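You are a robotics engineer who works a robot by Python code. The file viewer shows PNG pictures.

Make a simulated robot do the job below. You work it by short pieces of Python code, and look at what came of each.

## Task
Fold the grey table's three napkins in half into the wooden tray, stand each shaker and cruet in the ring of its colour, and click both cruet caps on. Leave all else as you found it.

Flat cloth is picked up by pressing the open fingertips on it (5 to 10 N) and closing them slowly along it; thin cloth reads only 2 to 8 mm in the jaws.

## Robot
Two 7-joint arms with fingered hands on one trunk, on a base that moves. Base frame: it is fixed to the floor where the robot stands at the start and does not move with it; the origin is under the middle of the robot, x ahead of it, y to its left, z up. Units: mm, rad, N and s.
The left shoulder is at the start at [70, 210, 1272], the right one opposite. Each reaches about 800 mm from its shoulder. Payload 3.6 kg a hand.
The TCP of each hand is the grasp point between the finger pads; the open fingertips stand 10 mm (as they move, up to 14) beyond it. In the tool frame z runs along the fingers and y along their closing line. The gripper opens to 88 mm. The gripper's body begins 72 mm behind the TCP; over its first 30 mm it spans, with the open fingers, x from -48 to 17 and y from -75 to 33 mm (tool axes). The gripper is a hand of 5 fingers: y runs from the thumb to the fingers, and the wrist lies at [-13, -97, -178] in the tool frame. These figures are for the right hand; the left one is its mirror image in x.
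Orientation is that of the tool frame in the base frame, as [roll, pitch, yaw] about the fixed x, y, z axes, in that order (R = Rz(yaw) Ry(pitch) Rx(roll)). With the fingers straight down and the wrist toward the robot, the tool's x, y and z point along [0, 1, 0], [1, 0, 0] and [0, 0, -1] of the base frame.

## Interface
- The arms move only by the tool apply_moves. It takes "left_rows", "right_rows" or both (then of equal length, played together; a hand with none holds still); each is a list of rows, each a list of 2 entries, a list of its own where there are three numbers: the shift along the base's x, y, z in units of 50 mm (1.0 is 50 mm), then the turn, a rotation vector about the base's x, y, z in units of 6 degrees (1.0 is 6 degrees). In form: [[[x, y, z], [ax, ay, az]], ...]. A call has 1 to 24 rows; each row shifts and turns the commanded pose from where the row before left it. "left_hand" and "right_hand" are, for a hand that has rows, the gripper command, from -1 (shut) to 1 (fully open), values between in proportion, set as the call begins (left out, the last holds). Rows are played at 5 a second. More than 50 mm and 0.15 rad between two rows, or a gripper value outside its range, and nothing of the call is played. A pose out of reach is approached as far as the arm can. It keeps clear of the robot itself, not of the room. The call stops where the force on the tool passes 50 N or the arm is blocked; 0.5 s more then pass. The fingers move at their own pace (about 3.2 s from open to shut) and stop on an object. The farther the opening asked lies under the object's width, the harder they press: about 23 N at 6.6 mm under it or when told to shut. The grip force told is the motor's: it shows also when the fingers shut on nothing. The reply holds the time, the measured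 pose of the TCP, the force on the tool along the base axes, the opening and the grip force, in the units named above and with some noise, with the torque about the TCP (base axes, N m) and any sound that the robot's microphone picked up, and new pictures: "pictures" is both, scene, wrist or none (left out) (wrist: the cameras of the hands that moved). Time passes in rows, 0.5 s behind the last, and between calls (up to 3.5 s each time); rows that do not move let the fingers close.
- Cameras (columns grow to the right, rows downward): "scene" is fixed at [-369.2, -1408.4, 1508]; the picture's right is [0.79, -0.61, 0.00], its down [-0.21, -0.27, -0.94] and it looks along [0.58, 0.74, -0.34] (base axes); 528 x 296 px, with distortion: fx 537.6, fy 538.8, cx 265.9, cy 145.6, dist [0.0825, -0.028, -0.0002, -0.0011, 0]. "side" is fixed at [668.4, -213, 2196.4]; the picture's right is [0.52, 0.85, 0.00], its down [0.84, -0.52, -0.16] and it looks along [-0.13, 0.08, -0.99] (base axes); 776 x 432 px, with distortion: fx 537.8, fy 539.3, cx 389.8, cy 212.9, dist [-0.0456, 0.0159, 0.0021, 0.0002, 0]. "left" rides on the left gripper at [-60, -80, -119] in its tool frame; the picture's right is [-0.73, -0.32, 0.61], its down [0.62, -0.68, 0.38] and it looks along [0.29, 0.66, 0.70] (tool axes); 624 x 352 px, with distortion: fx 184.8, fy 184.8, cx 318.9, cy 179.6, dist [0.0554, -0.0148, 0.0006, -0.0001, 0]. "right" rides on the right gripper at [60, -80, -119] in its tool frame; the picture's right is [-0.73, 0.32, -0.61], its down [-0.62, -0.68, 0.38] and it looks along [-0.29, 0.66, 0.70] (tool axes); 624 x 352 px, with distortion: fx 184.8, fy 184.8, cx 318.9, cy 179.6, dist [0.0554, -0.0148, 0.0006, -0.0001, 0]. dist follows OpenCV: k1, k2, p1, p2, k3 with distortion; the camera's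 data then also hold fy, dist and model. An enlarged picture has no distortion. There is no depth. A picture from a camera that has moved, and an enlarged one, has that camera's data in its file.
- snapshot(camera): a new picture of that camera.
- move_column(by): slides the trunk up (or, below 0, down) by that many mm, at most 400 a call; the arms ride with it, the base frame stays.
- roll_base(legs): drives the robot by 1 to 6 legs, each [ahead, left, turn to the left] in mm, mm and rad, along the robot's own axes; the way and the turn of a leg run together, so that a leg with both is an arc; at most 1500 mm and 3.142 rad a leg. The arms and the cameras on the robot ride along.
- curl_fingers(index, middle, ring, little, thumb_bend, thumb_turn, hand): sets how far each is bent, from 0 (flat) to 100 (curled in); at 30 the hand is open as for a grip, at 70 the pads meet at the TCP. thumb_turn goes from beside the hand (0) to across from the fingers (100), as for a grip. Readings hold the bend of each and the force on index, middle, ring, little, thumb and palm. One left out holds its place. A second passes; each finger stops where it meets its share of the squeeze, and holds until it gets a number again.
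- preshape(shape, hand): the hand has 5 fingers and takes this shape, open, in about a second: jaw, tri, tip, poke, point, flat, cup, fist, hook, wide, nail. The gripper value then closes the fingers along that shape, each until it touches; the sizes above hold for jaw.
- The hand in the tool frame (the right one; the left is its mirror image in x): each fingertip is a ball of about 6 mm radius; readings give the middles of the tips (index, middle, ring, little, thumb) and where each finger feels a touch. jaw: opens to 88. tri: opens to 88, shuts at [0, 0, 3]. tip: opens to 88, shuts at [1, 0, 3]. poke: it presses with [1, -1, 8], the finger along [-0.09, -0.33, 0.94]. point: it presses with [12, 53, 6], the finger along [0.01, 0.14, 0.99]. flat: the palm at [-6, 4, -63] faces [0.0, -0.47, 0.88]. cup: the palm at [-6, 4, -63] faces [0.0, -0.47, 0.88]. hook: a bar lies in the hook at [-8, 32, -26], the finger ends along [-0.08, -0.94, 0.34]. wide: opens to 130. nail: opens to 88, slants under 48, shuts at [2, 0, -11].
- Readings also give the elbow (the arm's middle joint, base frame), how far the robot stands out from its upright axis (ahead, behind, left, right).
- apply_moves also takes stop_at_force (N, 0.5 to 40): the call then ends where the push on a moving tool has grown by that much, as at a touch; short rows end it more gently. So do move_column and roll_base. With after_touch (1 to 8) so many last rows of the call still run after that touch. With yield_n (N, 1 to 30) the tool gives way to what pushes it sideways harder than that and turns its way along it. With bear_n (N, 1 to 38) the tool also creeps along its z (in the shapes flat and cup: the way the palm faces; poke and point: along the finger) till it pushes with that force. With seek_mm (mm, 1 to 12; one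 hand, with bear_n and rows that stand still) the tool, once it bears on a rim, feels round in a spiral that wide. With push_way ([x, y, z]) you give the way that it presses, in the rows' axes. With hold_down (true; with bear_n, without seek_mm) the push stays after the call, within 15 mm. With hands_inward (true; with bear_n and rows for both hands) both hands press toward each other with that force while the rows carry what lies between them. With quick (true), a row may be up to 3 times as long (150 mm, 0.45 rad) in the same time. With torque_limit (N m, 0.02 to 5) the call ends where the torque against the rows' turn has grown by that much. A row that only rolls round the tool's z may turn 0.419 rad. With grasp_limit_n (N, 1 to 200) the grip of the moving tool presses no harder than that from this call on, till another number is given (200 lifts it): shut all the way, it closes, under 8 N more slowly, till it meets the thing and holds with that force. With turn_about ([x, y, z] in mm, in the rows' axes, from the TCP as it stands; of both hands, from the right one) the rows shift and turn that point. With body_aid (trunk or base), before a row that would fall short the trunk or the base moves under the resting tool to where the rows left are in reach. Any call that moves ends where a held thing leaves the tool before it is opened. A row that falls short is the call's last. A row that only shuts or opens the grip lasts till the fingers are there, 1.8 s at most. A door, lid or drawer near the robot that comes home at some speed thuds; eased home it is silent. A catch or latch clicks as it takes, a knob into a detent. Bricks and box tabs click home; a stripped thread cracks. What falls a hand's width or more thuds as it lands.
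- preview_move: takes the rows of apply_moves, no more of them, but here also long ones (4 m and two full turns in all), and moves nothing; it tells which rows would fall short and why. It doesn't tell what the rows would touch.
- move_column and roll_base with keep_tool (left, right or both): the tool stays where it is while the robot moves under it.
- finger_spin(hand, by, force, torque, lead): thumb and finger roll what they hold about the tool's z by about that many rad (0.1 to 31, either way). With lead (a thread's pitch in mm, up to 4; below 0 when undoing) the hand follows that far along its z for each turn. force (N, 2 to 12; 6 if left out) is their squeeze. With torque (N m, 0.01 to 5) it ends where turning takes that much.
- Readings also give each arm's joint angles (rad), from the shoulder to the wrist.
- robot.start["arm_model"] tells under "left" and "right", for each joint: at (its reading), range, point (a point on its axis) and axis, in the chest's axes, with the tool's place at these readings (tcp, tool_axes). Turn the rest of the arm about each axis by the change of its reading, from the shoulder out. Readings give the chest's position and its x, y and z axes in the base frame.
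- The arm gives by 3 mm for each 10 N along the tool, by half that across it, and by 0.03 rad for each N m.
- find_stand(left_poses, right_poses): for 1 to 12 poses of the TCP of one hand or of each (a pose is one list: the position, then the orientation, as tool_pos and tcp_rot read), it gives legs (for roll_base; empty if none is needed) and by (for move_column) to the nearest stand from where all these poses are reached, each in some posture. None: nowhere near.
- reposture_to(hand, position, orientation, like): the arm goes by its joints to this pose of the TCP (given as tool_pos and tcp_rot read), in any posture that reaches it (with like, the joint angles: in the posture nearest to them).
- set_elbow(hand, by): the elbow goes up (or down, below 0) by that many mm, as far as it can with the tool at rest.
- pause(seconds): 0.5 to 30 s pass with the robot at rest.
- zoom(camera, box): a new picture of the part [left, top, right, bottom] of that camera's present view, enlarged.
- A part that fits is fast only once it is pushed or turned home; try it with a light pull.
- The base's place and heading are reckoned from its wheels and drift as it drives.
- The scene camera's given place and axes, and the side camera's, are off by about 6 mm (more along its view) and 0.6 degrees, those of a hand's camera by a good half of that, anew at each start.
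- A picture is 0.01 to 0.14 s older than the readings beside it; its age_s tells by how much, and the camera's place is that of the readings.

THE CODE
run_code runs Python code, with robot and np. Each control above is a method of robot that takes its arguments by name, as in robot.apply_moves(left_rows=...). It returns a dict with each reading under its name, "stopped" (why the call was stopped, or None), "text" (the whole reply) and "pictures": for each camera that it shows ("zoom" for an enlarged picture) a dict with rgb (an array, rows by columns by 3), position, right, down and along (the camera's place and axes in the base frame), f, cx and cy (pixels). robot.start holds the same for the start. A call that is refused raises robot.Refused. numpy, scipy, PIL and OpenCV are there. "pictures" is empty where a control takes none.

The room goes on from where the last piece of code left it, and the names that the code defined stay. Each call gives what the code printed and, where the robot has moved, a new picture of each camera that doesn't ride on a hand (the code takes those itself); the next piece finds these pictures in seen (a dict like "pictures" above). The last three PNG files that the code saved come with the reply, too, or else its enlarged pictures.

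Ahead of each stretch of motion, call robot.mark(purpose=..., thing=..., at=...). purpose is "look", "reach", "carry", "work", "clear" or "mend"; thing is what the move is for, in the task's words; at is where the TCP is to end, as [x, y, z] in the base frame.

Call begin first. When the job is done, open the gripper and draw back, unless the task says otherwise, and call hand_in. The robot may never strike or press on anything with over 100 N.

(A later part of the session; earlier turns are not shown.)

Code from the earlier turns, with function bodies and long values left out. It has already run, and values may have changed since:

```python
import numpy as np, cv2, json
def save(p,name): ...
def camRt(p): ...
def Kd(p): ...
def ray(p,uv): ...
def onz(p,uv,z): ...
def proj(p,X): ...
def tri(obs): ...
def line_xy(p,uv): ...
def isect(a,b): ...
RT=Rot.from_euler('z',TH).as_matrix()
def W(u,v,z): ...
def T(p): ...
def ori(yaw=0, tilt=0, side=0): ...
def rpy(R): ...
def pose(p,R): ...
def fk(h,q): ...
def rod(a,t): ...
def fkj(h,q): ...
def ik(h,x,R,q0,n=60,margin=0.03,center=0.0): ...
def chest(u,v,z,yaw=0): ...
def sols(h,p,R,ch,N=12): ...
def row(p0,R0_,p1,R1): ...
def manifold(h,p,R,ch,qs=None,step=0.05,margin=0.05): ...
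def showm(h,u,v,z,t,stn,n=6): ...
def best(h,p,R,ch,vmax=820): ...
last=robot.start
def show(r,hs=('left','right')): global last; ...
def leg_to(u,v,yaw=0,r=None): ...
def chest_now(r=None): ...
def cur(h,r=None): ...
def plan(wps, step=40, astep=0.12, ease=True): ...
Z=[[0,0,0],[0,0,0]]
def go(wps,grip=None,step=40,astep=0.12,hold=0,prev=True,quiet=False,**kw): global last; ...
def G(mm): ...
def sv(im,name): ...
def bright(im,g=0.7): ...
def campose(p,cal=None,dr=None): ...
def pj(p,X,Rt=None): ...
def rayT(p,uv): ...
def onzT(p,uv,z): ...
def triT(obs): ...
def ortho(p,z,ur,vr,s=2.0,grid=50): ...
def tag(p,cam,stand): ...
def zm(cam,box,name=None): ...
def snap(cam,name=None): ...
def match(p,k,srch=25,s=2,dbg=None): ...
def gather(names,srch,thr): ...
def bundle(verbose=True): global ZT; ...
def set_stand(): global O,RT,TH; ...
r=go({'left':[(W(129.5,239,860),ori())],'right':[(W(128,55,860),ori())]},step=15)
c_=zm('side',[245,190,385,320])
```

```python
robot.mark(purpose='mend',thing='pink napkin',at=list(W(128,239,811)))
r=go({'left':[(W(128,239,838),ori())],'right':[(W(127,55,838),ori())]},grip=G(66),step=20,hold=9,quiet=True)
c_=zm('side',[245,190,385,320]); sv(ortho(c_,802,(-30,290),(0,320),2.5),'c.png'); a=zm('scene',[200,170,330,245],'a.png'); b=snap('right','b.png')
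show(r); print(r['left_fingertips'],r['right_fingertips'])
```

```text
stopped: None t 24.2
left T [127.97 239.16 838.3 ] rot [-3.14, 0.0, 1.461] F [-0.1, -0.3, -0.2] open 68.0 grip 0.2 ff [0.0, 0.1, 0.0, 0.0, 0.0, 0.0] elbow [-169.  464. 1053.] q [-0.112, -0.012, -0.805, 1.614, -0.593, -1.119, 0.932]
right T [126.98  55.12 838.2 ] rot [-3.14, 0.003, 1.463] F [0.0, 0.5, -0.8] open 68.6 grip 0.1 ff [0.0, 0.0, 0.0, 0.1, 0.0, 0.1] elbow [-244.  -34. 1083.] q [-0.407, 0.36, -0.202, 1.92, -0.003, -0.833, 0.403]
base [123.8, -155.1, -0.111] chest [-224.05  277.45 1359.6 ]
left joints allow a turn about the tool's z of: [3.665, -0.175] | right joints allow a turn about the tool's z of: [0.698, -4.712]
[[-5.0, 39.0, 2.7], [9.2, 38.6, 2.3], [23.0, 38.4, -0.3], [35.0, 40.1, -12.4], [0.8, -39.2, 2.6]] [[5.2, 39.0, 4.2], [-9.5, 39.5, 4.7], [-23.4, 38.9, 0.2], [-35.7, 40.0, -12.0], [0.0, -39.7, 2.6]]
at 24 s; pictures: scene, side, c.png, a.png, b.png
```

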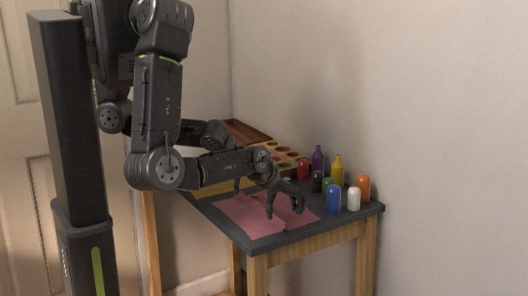

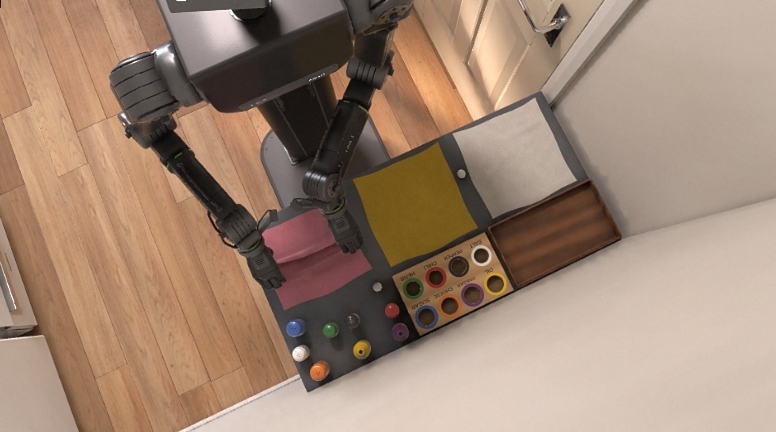

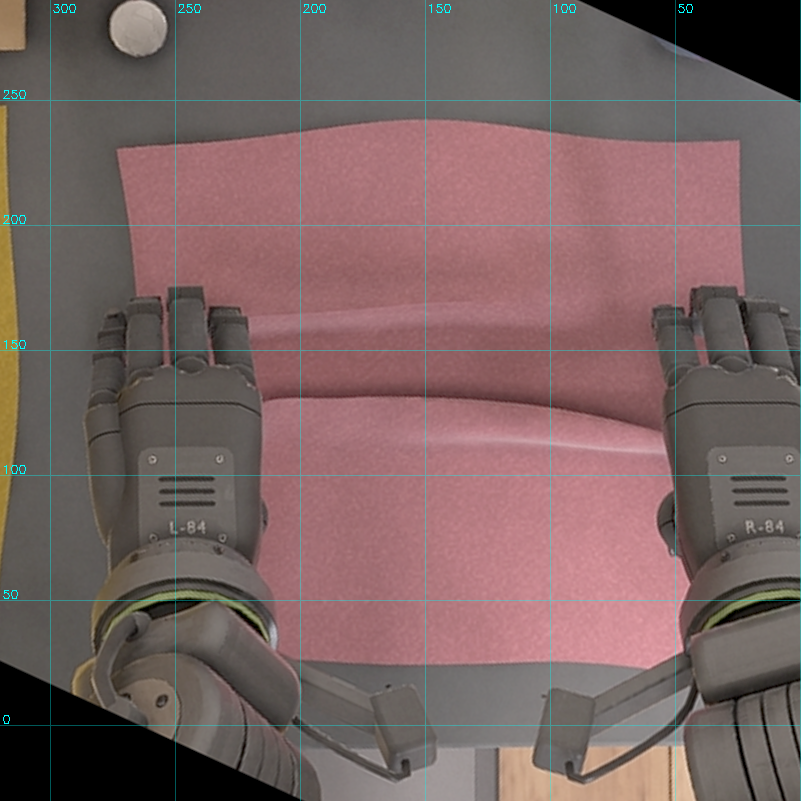

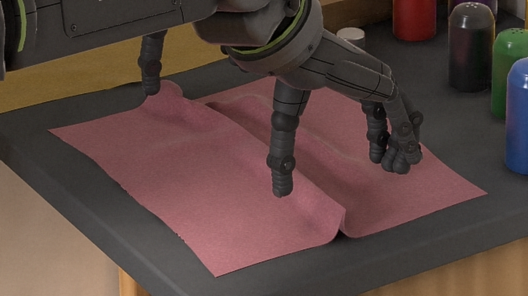

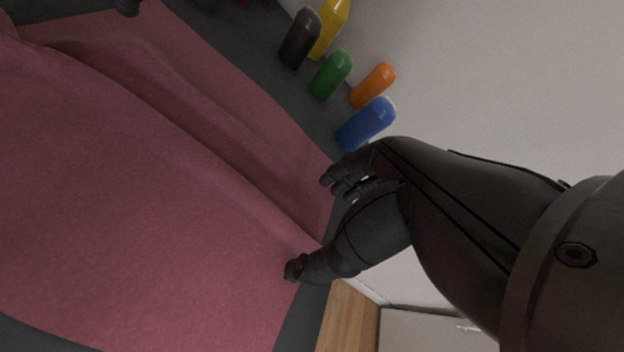

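```python
a=zm('left',[270,150,500,340],'a.png'); b=zm('right',[0,0,150,110],'b.png')
c_=zm('scene',[215,178,275,212],'c.png')
for p in (a,b,c_):
    print([pj(p,[u,268,801])[0].round() for u in (80,100,120,140)])
```

```text
[array([241., 261.]), array([224., 218.]), array([210., 181.]), array([198., 149.])]
[array([-369.,  145.]), array([-140.,  121.]), array([ 32., 103.]), array([165.,  89.])]
[array([133., 189.]), array([185., 175.]), array([236., 161.]), array([287., 147.])]
at 24 s; pictures: a.png, b.png, c.png
```

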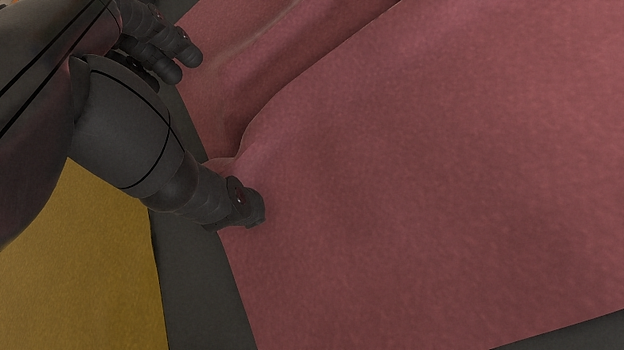

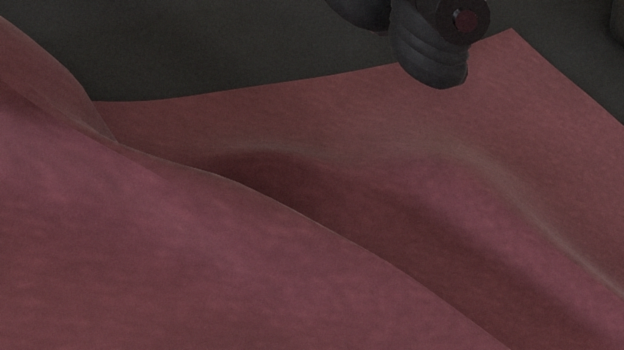

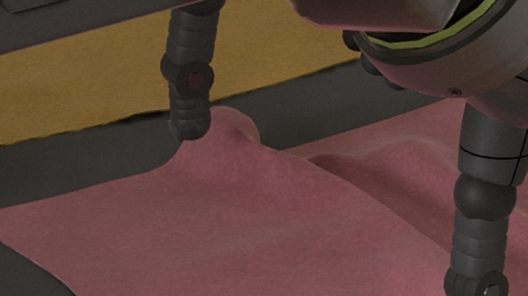

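```python
r=go({'left':[(W(127,239,814),ori(0,1))],'right':[(W(127,55,814),ori(0,1.5))]},step=15,quiet=True)
r=robot.apply_moves(left_rows=[Z]*3,right_rows=[Z]*3,bear_n=5); show(r); print(r['left_fingertips'],r['right_fingertips'])
r=robot.apply_moves(left_rows=[Z]*8,right_rows=[Z]*8,bear_n=5,left_hand=G(28),right_hand=G(28)); show(r); print(r['left_fingertips'],r['right_fingertips'])
a=zm('scene',[215,175,320,240],'a.png'); b=zm('left',[250,120,420,290],'b.png'); c_=zm('right',[230,120,400,290],'c.png')
```

```text
stopped: None t 26.5
left T [126.79 238.93 810.  ] rot [3.122, 0.0, 1.454] F [0.0, -1.0, 2.7] open 63.8 grip 0.0 ff [0.0, 0.0, 0.0, 0.1, 0.0, 0.0] elbow [-167.  463. 1053.] q [-0.106, -0.016, -0.805, 1.501, -0.641, -1.018, 1.005]
right T [126.95  55.31 810.5 ] rot [3.121, -0.004, 1.456] F [0.8, -0.3, 4.5] open 68.6 grip 5.5 ff [0.0, 0.1, 0.1, 0.0, 0.0, 0.0] elbow [-243.  -25. 1079.] q [-0.398, 0.326, -0.206, 1.806, -0.038, -0.712, 0.414]
base [123.8, -155.1, -0.111] chest [-224.56  277.5  1359.7 ]
left joints allow a turn about the tool's z of: [3.316, -0.175] | right joints allow a turn about the tool's z of: [0.524, -1.047]
[[-5.0, 39.0, 2.7], [9.2, 38.6, 2.3], [23.0, 38.4, -0.3], [35.0, 40.1, -12.4], [-0.2, -39.5, 1.3]] [[5.2, 39.0, 4.2], [-9.5, 39.5, 4.7], [-23.4, 38.9, 0.2], [-35.7, 40.0, -12.0], [0.0, -39.7, 2.6]]
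stopped: stopped in row 2 (right hand): the held thing left the tool; the commanded pose is now the measured one t 27.9
left T [126.45 239.19 810.7 ] rot [3.128, 0.0, 1.452] F [-0.2, -0.7, 2.0] open 15.8 grip 23.0 ff [0.0, 0.0, 0.0, 0.0, 0.1, 0.0] elbow [-167.  463. 1053.] q [-0.108, -0.016, -0.805, 1.506, -0.637, -1.023, 0.998]
right T [127.64  55.49 810.6 ] rot [3.117, -0.003, 1.454] F [1.7, -0.4, 2.5] open 28.6 grip 0.1 ff [0.0, 0.0, 0.0, 0.0, 0.0, 0.0] elbow [-243.  -24. 1079.] q [-0.398, 0.325, -0.204, 1.806, -0.04, -0.709, 0.414]
base [123.9, -155.1, -0.111] chest [-224.17  277.64 1359.6 ]
left joints allow a turn about the tool's z of: [3.316, -0.175] | right joints allow a turn about the tool's z of: [0.524, -1.047] | stopped in row 2 (right hand): the held thing left the tool; the commanded pose is now the measured one
[[-4.6, 11.4, 1.1], [9.0, 11.1, 2.6], [23.3, 12.0, 0.5], [36.1, 12.1, -9.4], [-3.2, 1.6, -3.5]] [[5.4, 20.6, 2.7], [-8.9, 20.7, 4.4], [-23.6, 21.0, -1.0], [-36.9, 21.9, -10.3], [0.0, -20.2, 1.5]]
at 29 s; pictures: scene, side, a.png, b.png, c.png
```

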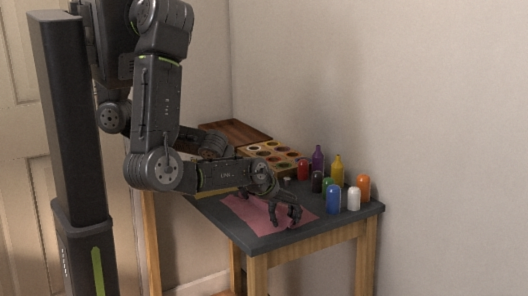

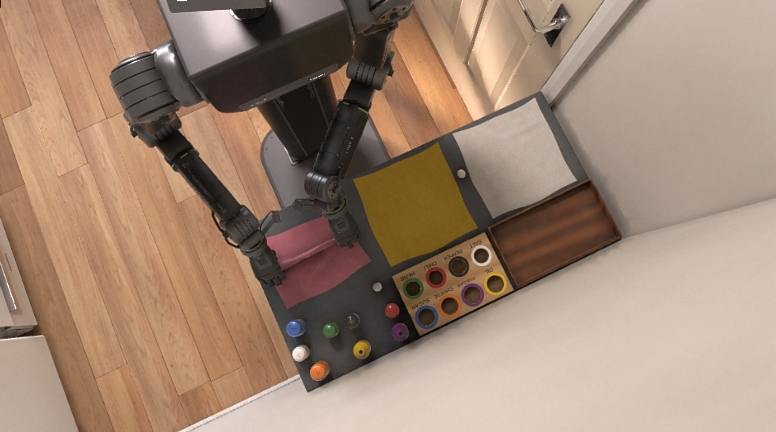

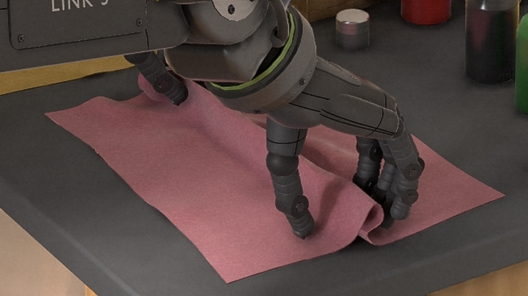

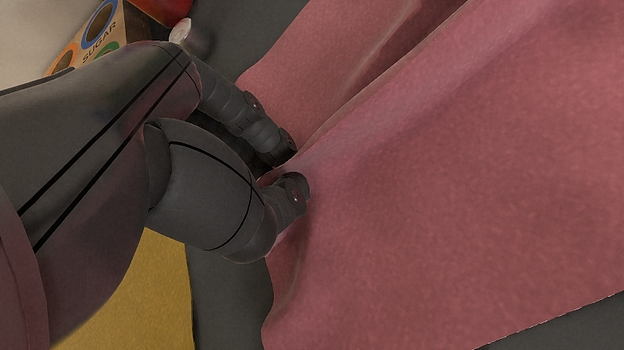

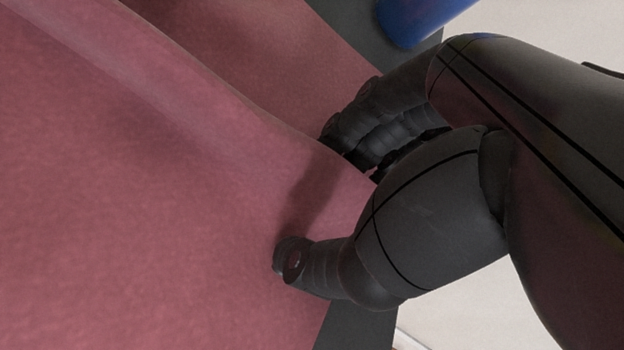

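```python
r=go({'right':[(W(127.5,55.3,812),ori(0,1))]},grip=-1,hold=7)
print(r['left_opening'],r['left_grip_force'],r['left_fingertips'],r['right_fingertips'])
a=zm('scene',[215,175,320,240],'a.png'); b=zm('left',[440,0,624,130],'b.png'); c_=zm('right',[0,0,190,130],'c.png')
```

```text
stopped: None t 31.4
right T [126.49  54.96 812.2 ] rot [3.122, 0.002, 1.461] F [0.1, 0.2, 2.0] open 0.0 grip 23.7 ff [0.1, 0.0, 0.0, 0.0, 0.0, 0.0] elbow [-244.  -26. 1080.] q [-0.4, 0.332, -0.206, 1.815, -0.035, -0.723, 0.41]
base [123.8, -155.1, -0.111] chest [-224.38  277.72 1359.7 ]
right joints allow a turn about the tool's z of: [0.524, -4.712]
8.1 0.5 [[-4.8, 7.6, 2.8], [9.4, 8.3, 2.6], [22.7, 3.2, -0.5], [36.8, 4.3, -9.9], [0.9, -10.8, 1.9]] [[4.8, 1.1, 3.7], [-10.8, 1.3, 4.4], [-23.0, -1.7, 0.4], [-36.2, 0.1, -11.4], [0.0, -8.5, 3.2]]
at 31 s; pictures: scene, side, a.png, b.png, c.png
```

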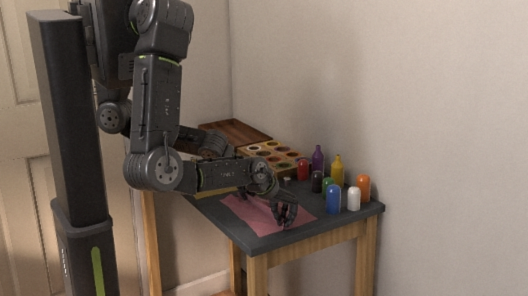

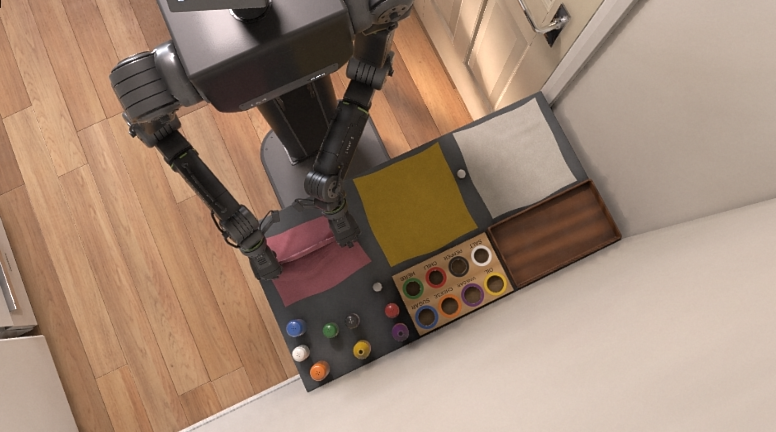

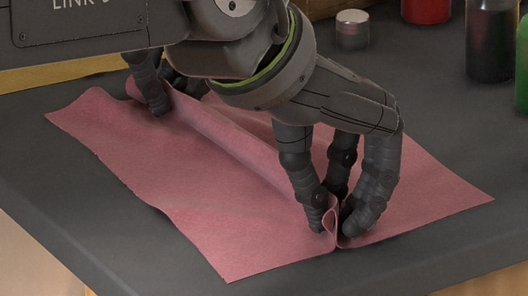

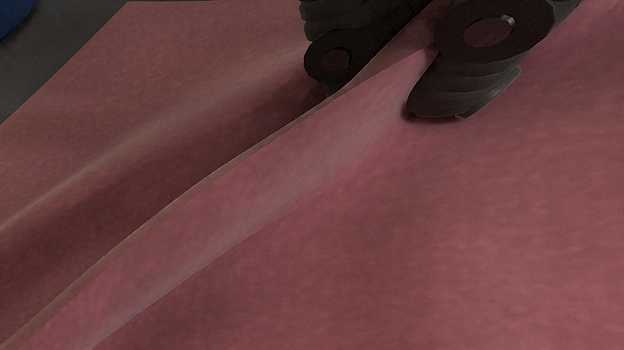

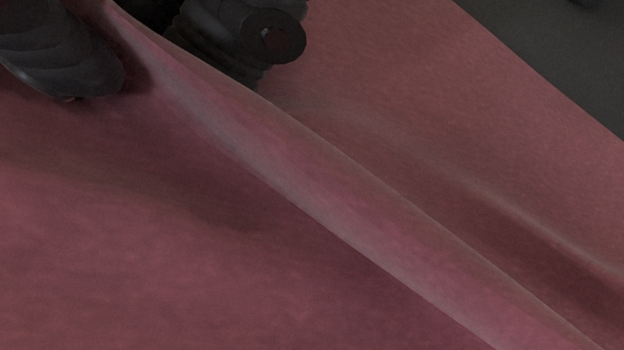

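```python
r=go({'left':[(W(127,239,812),ori(0,1))]},grip=-1,hold=4); print(r['left_fingertips'])
robot.mark(purpose='carry',thing='pink napkin',at=list(W(127,239,870)))
r=go({'left':[(W(127,239,870),ori(0,5))],'right':[(W(127,55,870),ori(0,5))]},step=15)
print(r['left_fingertips'],r['right_fingertips'])
a=snap('left','a.png'); b=snap('right','b.png'); c_=zm('scene',[190,150,340,245],'c.png')
```

```text
stopped: None t 33.1
left T [126.76 238.22 811.7 ] rot [3.119, 0.002, 1.461] F [-0.2, -1.9, 0.9] open 0.0 grip 22.7 ff [0.0, 0.1, 0.1, 0.1, 0.0, 0.1] elbow [-168.  462. 1053.] q [-0.11, -0.019, -0.805, 1.506, -0.649, -1.021, 1.011]
base [123.8, -155.1, -0.111] chest [-224.35  277.42 1359.7 ]
left joints allow a turn about the tool's z of: [3.316, -0.175]
[[-5.6, 6.2, 2.9], [10.8, 4.0, 3.4], [23.0, -1.2, 0.8], [35.5, 0.7, -9.4], [-0.3, -2.2, 0.6]]
stopped: None t 34.6
left T [127.35 239.29 869.6 ] rot [3.061, 0.002, 1.461] F [-0.1, -3.0, -0.6] open 0.0 grip 22.9 ff [0.0, 0.0, 0.0, 0.0, 0.0, 0.0] elbow [-183.  467. 1054.] q [-0.159, -0.002, -0.817, 1.73, -0.674, -1.136, 0.925]
right T [127.2   54.94 868.9 ] rot [3.06, -0.002, 1.459] F [-0.1, 2.4, -0.9] open 0.0 grip 22.8 ff [0.0, 0.1, 0.0, 0.0, 0.0, 0.1] elbow [-262.  -35. 1089.] q [-0.471, 0.358, -0.166, 2.032, -0.037, -0.806, 0.414]
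base [123.8, -155.1, -0.111] chest [-224.36  277.52 1359.6 ]
left joints allow a turn about the tool's z of: [4.363, -0.175] | right joints allow a turn about the tool's z of: [0.524, -5.061]
[[-5.9, 4.9, 3.4], [8.9, 3.3, 3.5], [23.2, -2.1, 0.1], [35.9, 0.1, -9.5], [0.5, -3.0, 1.2]] [[6.5, 1.8, 2.6], [-9.0, 1.0, 5.3], [-23.0, -1.7, 0.4], [-36.2, 0.1, -11.4], [0.0, -8.5, 3.2]]
at 35 s; pictures: scene, side, a.png, b.png, c.png
```

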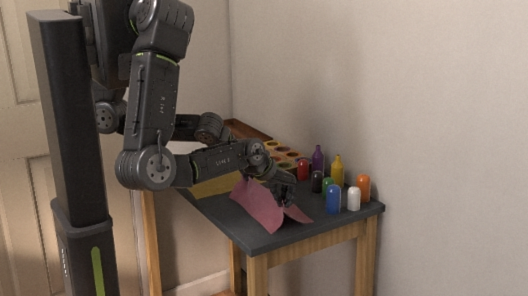

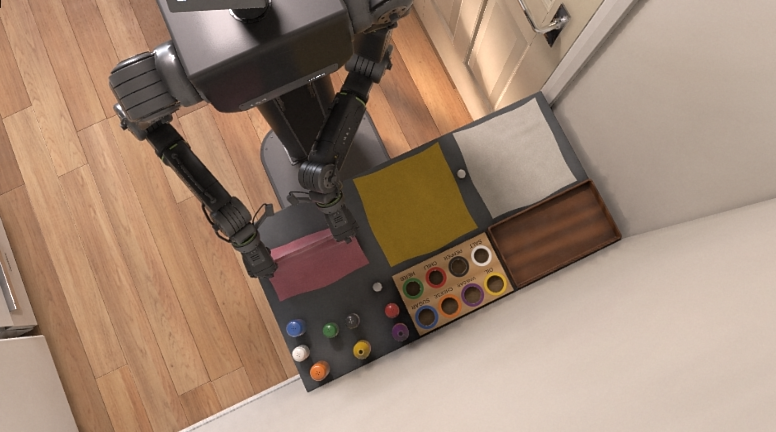

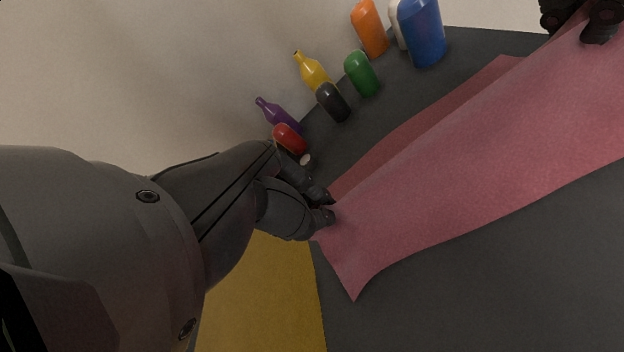

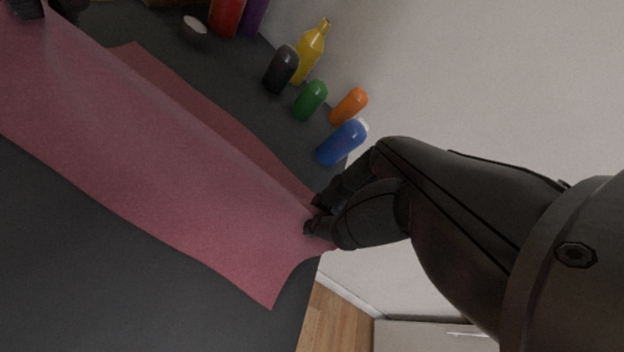

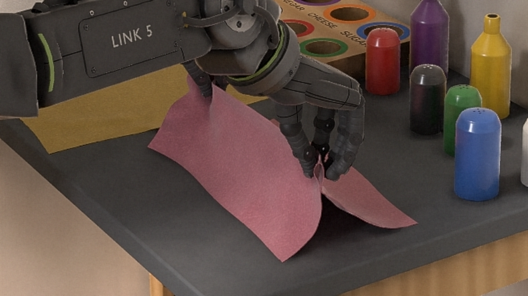

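```python
robot.mark(purpose='carry',thing='pink napkin',at=list(W(135,238,965)))
r=go({'left':[(W(135,237.5,965),ori(0,15))],'right':[(W(135,56.5,965),ori(0,15))]},step=25)
a=snap('left','a.png'); b=snap('right','b.png'); c_=zm('scene',[200,120,350,230],'c.png')
```

```text
stopped: None t 36.3
left T [135.05 237.03 964.8 ] rot [2.878, -0.003, 1.46] F [-0.5, -1.4, -0.6] open 0.0 grip 23.1 ff [0.0, 0.2, 0.0, 0.0, 0.1, 0.0] elbow [-192.  467. 1055.] q [-0.185, 0.005, -0.892, 1.988, -0.822, -1.243, 0.857]
right T [135.5   56.27 965.1 ] rot [2.876, 0.0, 1.457] F [-1.1, -0.2, -0.7] open 0.0 grip 23.5 ff [0.0, 0.0, 0.0, 0.0, 0.1, 0.0] elbow [-286.  -38. 1101.] q [-0.564, 0.365, -0.096, 2.325, -0.079, -0.845, 0.422]
base [123.8, -155.1, -0.111] chest [-224.35  277.42 1359.7 ]
left joints allow a turn about the tool's z of: [4.538, -0.175] | right joints allow a turn about the tool's z of: [0.524, -4.538]
at 37 s; pictures: scene, side, a.png, b.png, c.png
```

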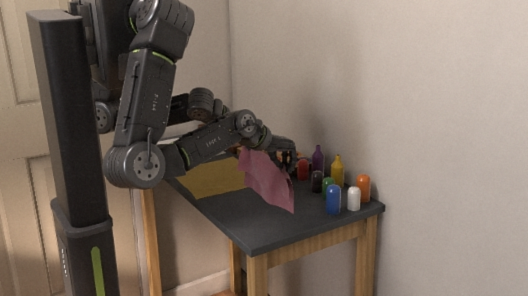

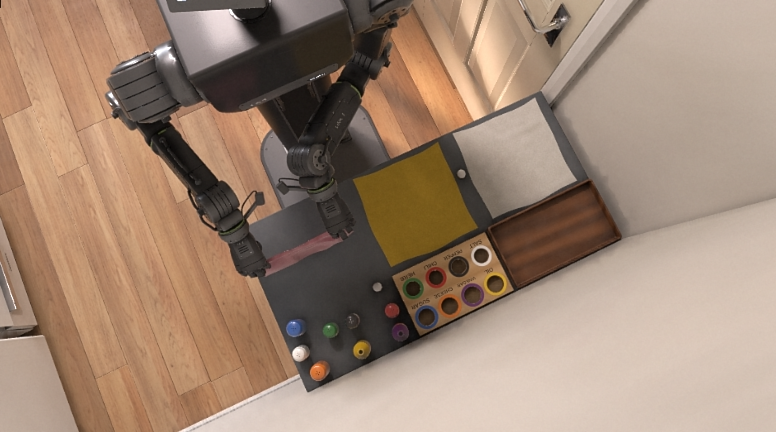

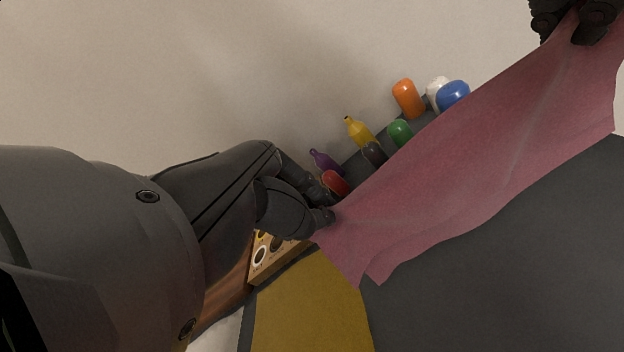

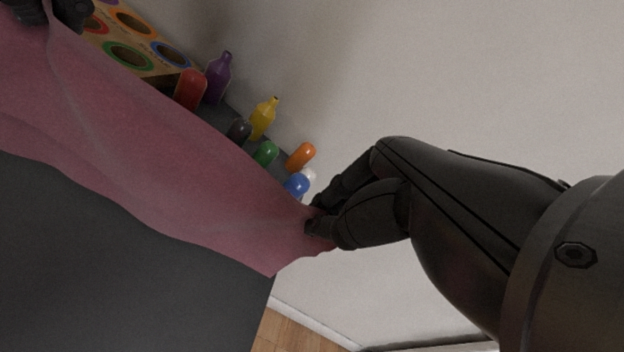

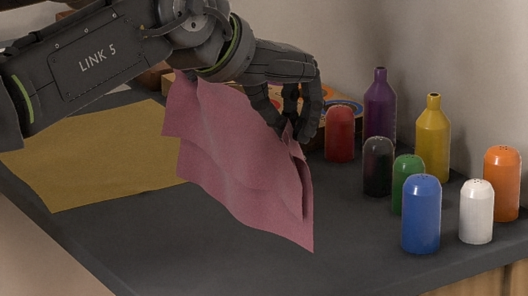

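```python
c_=zm('scene',[225,135,315,220]); sv(cv2.resize(bright(c_['rgb']),None,fx=2,fy=2,interpolation=cv2.INTER_CUBIC),'c.png')
a=zm('left',[300,190,450,310]); sv(bright(a['rgb']),'a.png')
b=zm('left',[500,0,624,170]); b2=zm('right',[220,190,350,290]); sv(np.vstack([bright(b['rgb']),bright(b2['rgb'])]),'b.png')
```

```text
at 38 s; pictures: c.png, a.png, b.png
```

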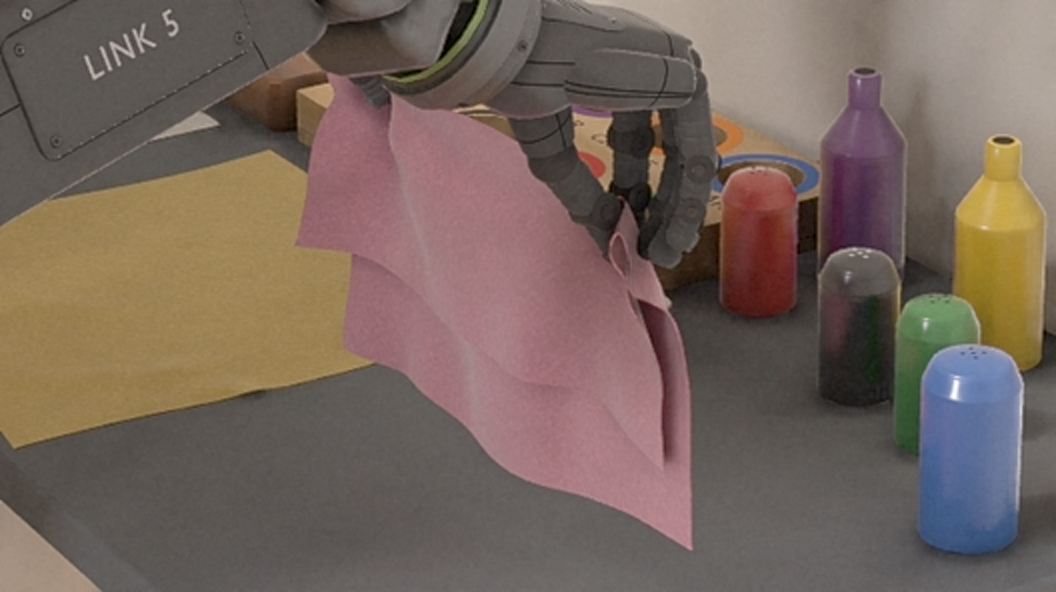

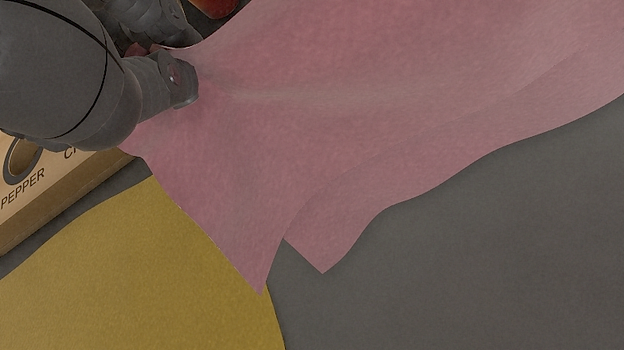

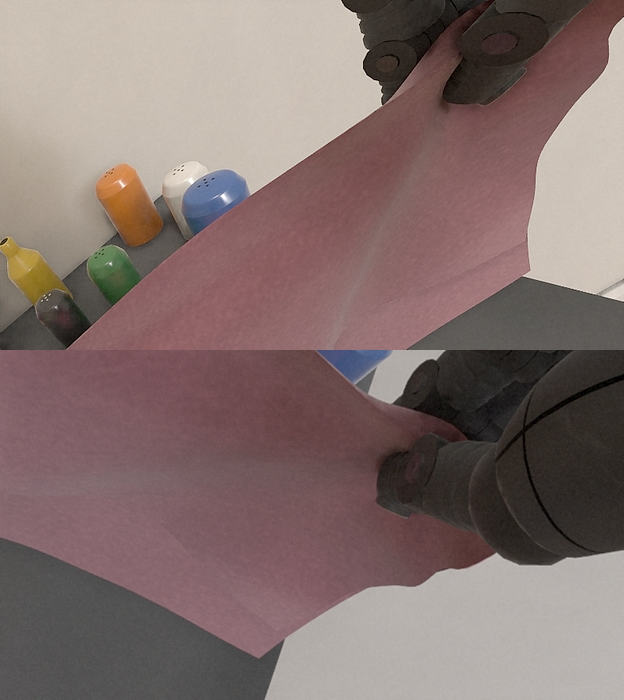

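```python
print('near L',triT([(c_,(297/2,245/2)),(a,(261,294))]))
print('far L',triT([(c_,(343/2,348/2)),(a,(323,274))]))
print('far R',triT([(c_,(692/2,549/2)),(b,(529,272)),(b2,(259,307))]))
print('near R',triT([(c_,(664/2,468/2)),(b,(527,240))]))
```

```text
near L (array([106.76, 269.91, 888.66]), array([0.67, 0.67]))
far L (array([126.17, 267.54, 837.44]), array([0.52, 0.52]))
far R (array([138.59,  22.19, 845.49]), array([0.79, 0.72, 0.43]))
near R (array([132.76,  32.52, 876.46]), array([0.77, 0.77]))
at 38 s; pictures: none, as the robot has not moved
```

```python
def two(vl,vr,pts): return {'left':[(W(u,vl,z),ori(0,t)) for u,z,t in pts],'right':[(W(u,vr,z),ori(0,t)) for u,z,t in pts]}
robot.mark(purpose='mend',thing='pink napkin',at=list(W(82,237,816)))
r=go(two(237,56.5,[(203,935,15),(170,886,15),(132,870,15),(82,817,15)]),step=[20,14,14,14])
a=snap('left','a.png'); c_=zm('scene',[200,170,330,250],'c.png'); b=zm('side',[245,190,385,320]); sv(ortho(b,802,(-30,290),(0,320),2.5),'b.png')
```

```text
stopped: None t 42.3
left T [ 81.61 238.01 818.2 ] rot [2.882, 0.002, 1.454] F [0.7, -1.2, 0.7] open 0.0 grip 22.8 ff [0.0, 0.1, 0.0, 0.1, 0.0, 0.1] elbow [-215.  482. 1058.] q [-0.257, 0.051, -0.916, 1.543, -1.08, -0.942, 1.347]
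right T [ 81.51  56.78 816.9 ] rot [2.876, 0.0, 1.457] F [-1.2, -0.5, 0.1] open 0.0 grip 23.0 ff [0.1, 0.0, 0.0, 0.0, 0.0, 0.0] elbow [-315.   15. 1101.] q [-0.648, 0.187, -0.08, 1.841, -0.265, -0.291, 0.44]
base [123.8, -155.1, -0.111] chest [-224.9   277.86 1359.5 ]
left joints allow a turn about the tool's z of: [2.269, -0.349] | right joints allow a turn about the tool's z of: [0.349, -1.92]
at 43 s; pictures: scene, side, a.png, c.png, b.png
```

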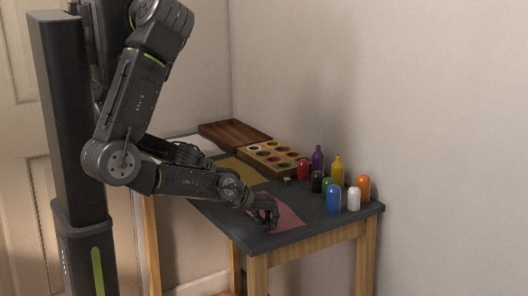

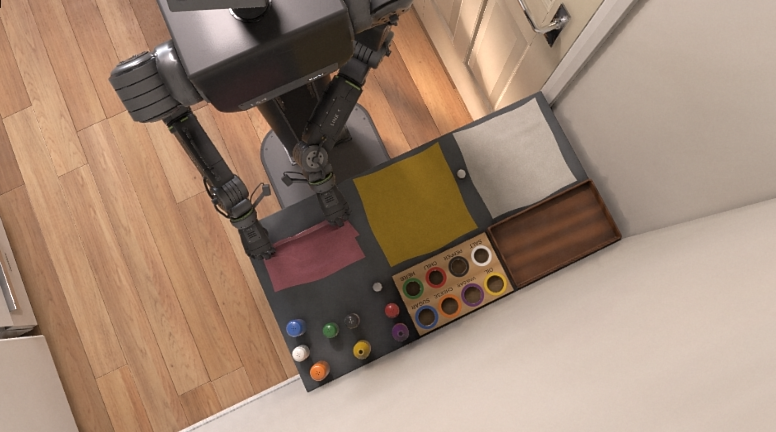

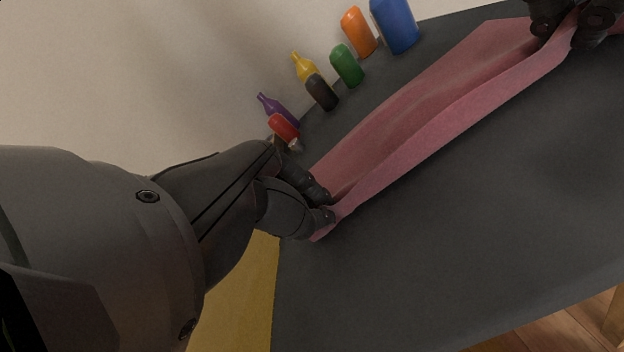

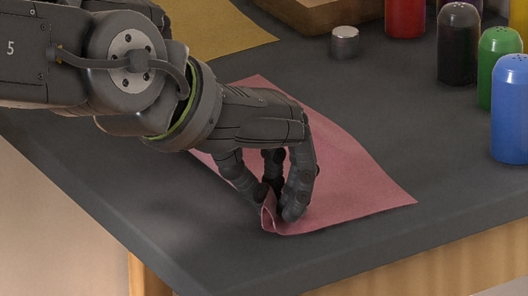

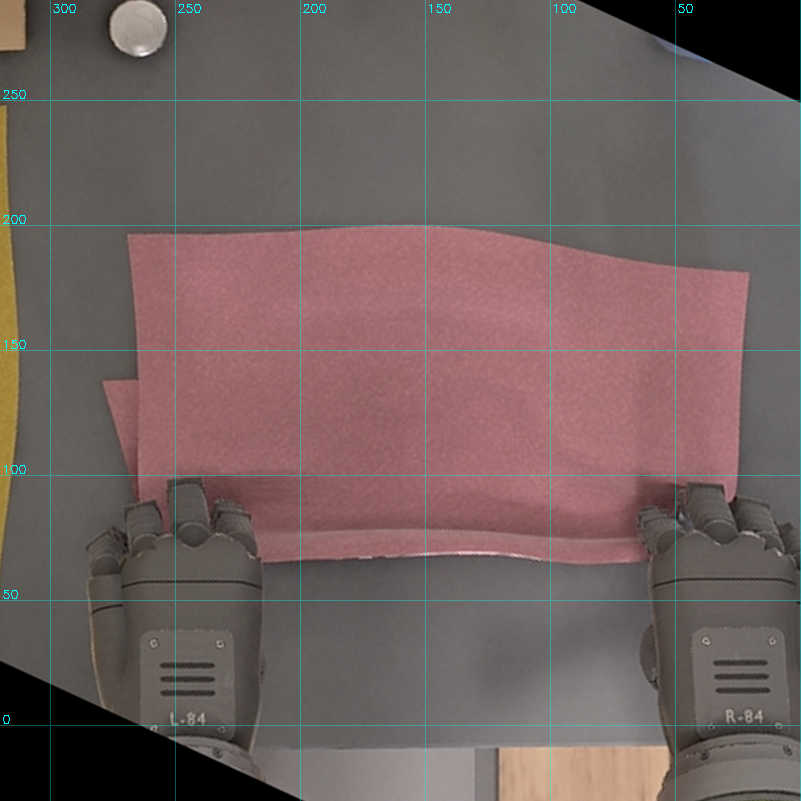

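```python
r=robot.apply_moves(left_rows=[Z]*3,right_rows=[Z]*3,left_hand=G(50),right_hand=G(50)); last=r
print(r['stopped'],r['left_opening'],r['right_opening'])
r=go(two(238,56,[(80,845,5)]),step=12)
a=snap('left','a.png'); c_=zm('scene',[200,170,330,250],'c.png'); b=zm('side',[245,190,385,320]); sv(ortho(b,802,(-30,290),(0,320),2.5),'b.png')
```

```text
None 49.9 49.7
stopped: None t 46.0
left T [ 79.68 237.29 844.4 ] rot [3.051, -0.003, 1.461] F [0.0, -0.2, -0.2] open 51.0 grip 0.0 ff [0.1, 0.0, 0.1, 0.0, 0.0, 0.0] elbow [-215.  475. 1059.] q [-0.262, 0.024, -0.869, 1.702, -0.808, -1.077, 1.049]
right T [ 78.92  55.69 842.3 ] rot [3.06, -0.002, 1.464] F [-0.5, -0.4, -0.5] open 50.2 grip 0.1 ff [0.0, 0.1, 0.0, 0.0, 0.0, 0.1] elbow [-300.  -28. 1106.] q [-0.614, 0.333, -0.154, 2.007, -0.112, -0.654, 0.442]
base [123.8, -155.1, -0.111] chest [-224.76  277.47 1360.1 ]
left joints allow a turn about the tool's z of: [4.189, -0.175] | right joints allow a turn about the tool's z of: [0.524, -1.222]
at 46 s; pictures: scene, side, a.png, c.png, b.png
```

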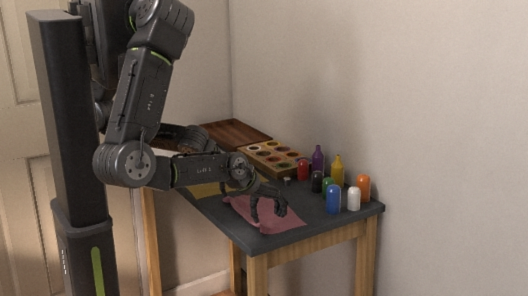

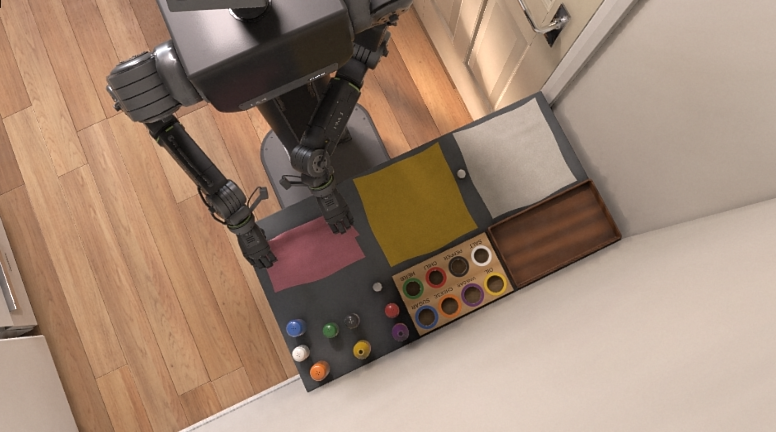

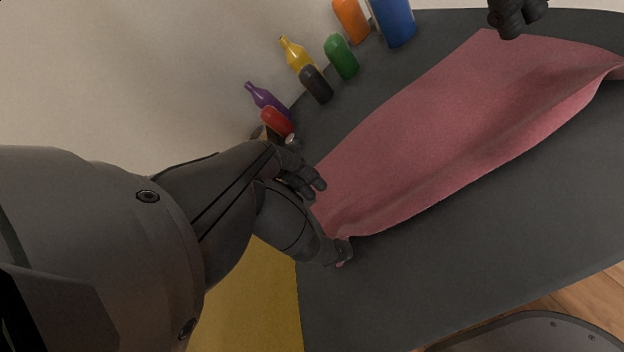

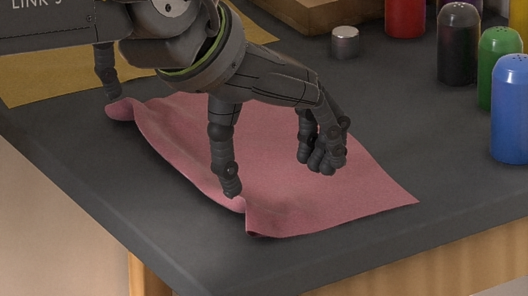

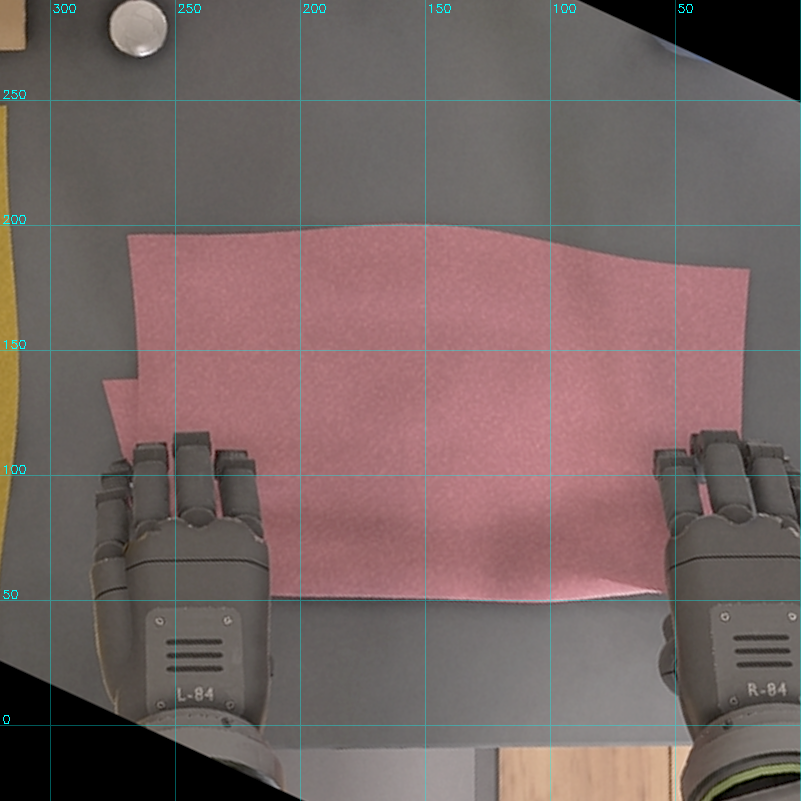

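```python
c_=zm('scene',[245,205,310,245]); sv(cv2.resize(bright(c_['rgb']),None,fx=1.6,fy=1.6,interpolation=cv2.INTER_CUBIC),'c.png')
a=zm('scene',[210,180,275,220]); sv(cv2.resize(bright(a['rgb']),None,fx=1.6,fy=1.6,interpolation=cv2.INTER_CUBIC),'a.png')
b=snap('right'); b2=zm('left',[450,10,624,170]); sv(np.vstack([bright(b['rgb']),bright(b2['rgb'])]),'b.png')
```

```text
at 46 s; pictures: c.png, a.png, b.png
```

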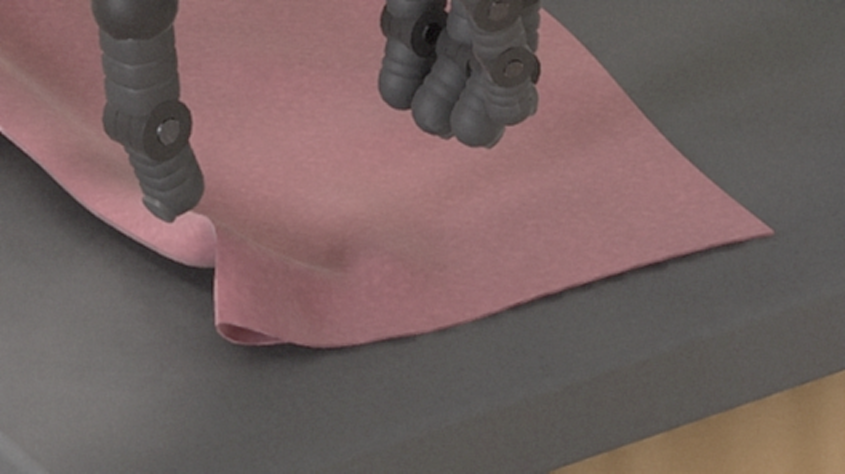

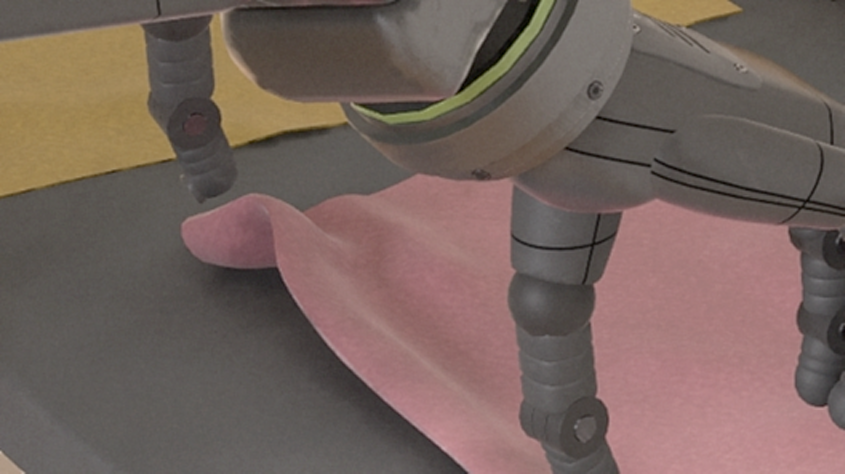

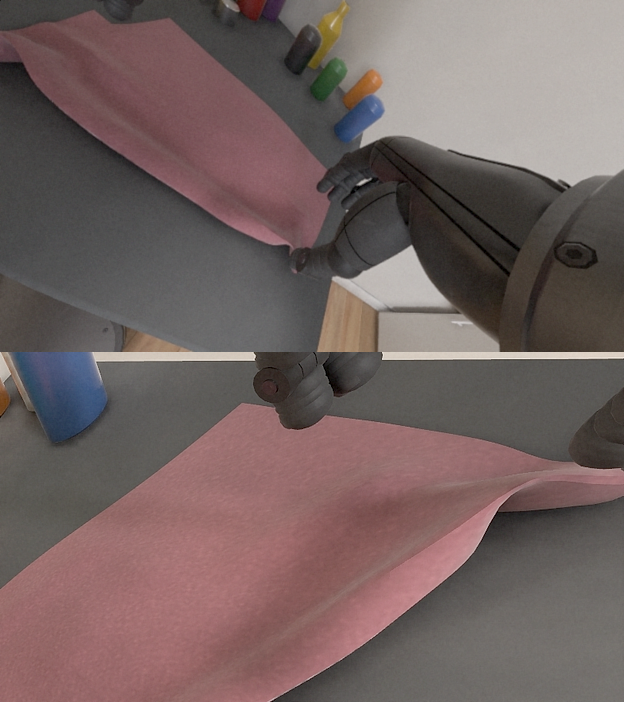

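```python
robot.mark(purpose='mend',thing='pink napkin',at=list(W(16,238,816)))
r=go({'left':[(W(70,238,842),ori(0,-4)),(W(70,238,819),ori(0,-8))],'right':[(W(58,56,842),ori(0,-4)),(W(58,56,819),ori(0,-8))]},step=15,quiet=True)
r=robot.apply_moves(left_rows=[Z]*2,right_rows=[Z]*2,bear_n=3); show(r)
def dT(d,rot=(0,0,0)): return [list(map(float,RT@np.array(d,float)/50)),list(map(float,RT@np.array(rot,float)/6))]
r=robot.apply_moves(left_rows=[dT([-27/5,0,0])]*5,right_rows=[dT([-13/5,0,0])]*5,bear_n=3); show(r)
a=snap('right','a.png'); c_=zm('scene',[200,170,330,250],'c.png'); b=zm('side',[245,190,385,320]); sv(ortho(b,802,(-30,290),(0,320),2.5),'b.png')
```

```text
stopped: None t 48.3
left T [ 70.24 237.95 817.9 ] rot [-3.002, 0.0, 1.461] F [0.0, 0.5, 0.9] open 51.0 grip 0.1 ff [0.0, 0.0, 0.0, 0.0, 0.0, 0.1] elbow [-200.  461. 1057.] q [-0.215, -0.023, -0.794, 1.635, -0.557, -1.159, 0.892]
right T [ 58.02  56.27 818.  ] rot [-3.007, 0.002, 1.456] F [1.2, 0.4, 1.1] open 50.2 grip 0.0 ff [0.0, 0.1, 0.0, 0.0, 0.0, 0.0] elbow [-281.  -35. 1098.] q [-0.543, 0.363, -0.197, 1.965, 0.0, -0.874, 0.408]
base [123.8, -155.1, -0.111] chest [-224.55  277.4  1360.1 ]
left joints allow a turn about the tool's z of: [3.491, -0.175] | right joints allow a turn about the tool's z of: [0.698, -4.712]
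stopped: None t 49.9
left T [ 42.53 238.38 815.6 ] rot [-3.002, 0.0, 1.461] F [0.2, 0.0, 0.4] open 51.0 grip 0.0 ff [0.0, 0.1, 0.0, 0.0, 0.0, 0.0] elbow [-220.  466. 1060.] q [-0.281, -0.003, -0.819, 1.67, -0.607, -1.15, 0.927]
right T [ 44.71  55.59 816.8 ] rot [-3.007, 0.002, 1.456] F [0.9, 0.9, 0.3] open 50.2 grip 0.1 ff [0.0, 0.0, 0.1, 0.1, 0.0, 0.0] elbow [-292.  -35. 1104.] q [-0.585, 0.365, -0.19, 1.979, -0.014, -0.852, 0.415]
base [123.8, -155.1, -0.111] chest [-224.86  277.46 1360.1 ]
left joints allow a turn about the tool's z of: [3.84, -0.175] | right joints allow a turn about the tool's z of: [0.698, -4.712]
at 50 s; pictures: scene, side, a.png, c.png, b.png
```

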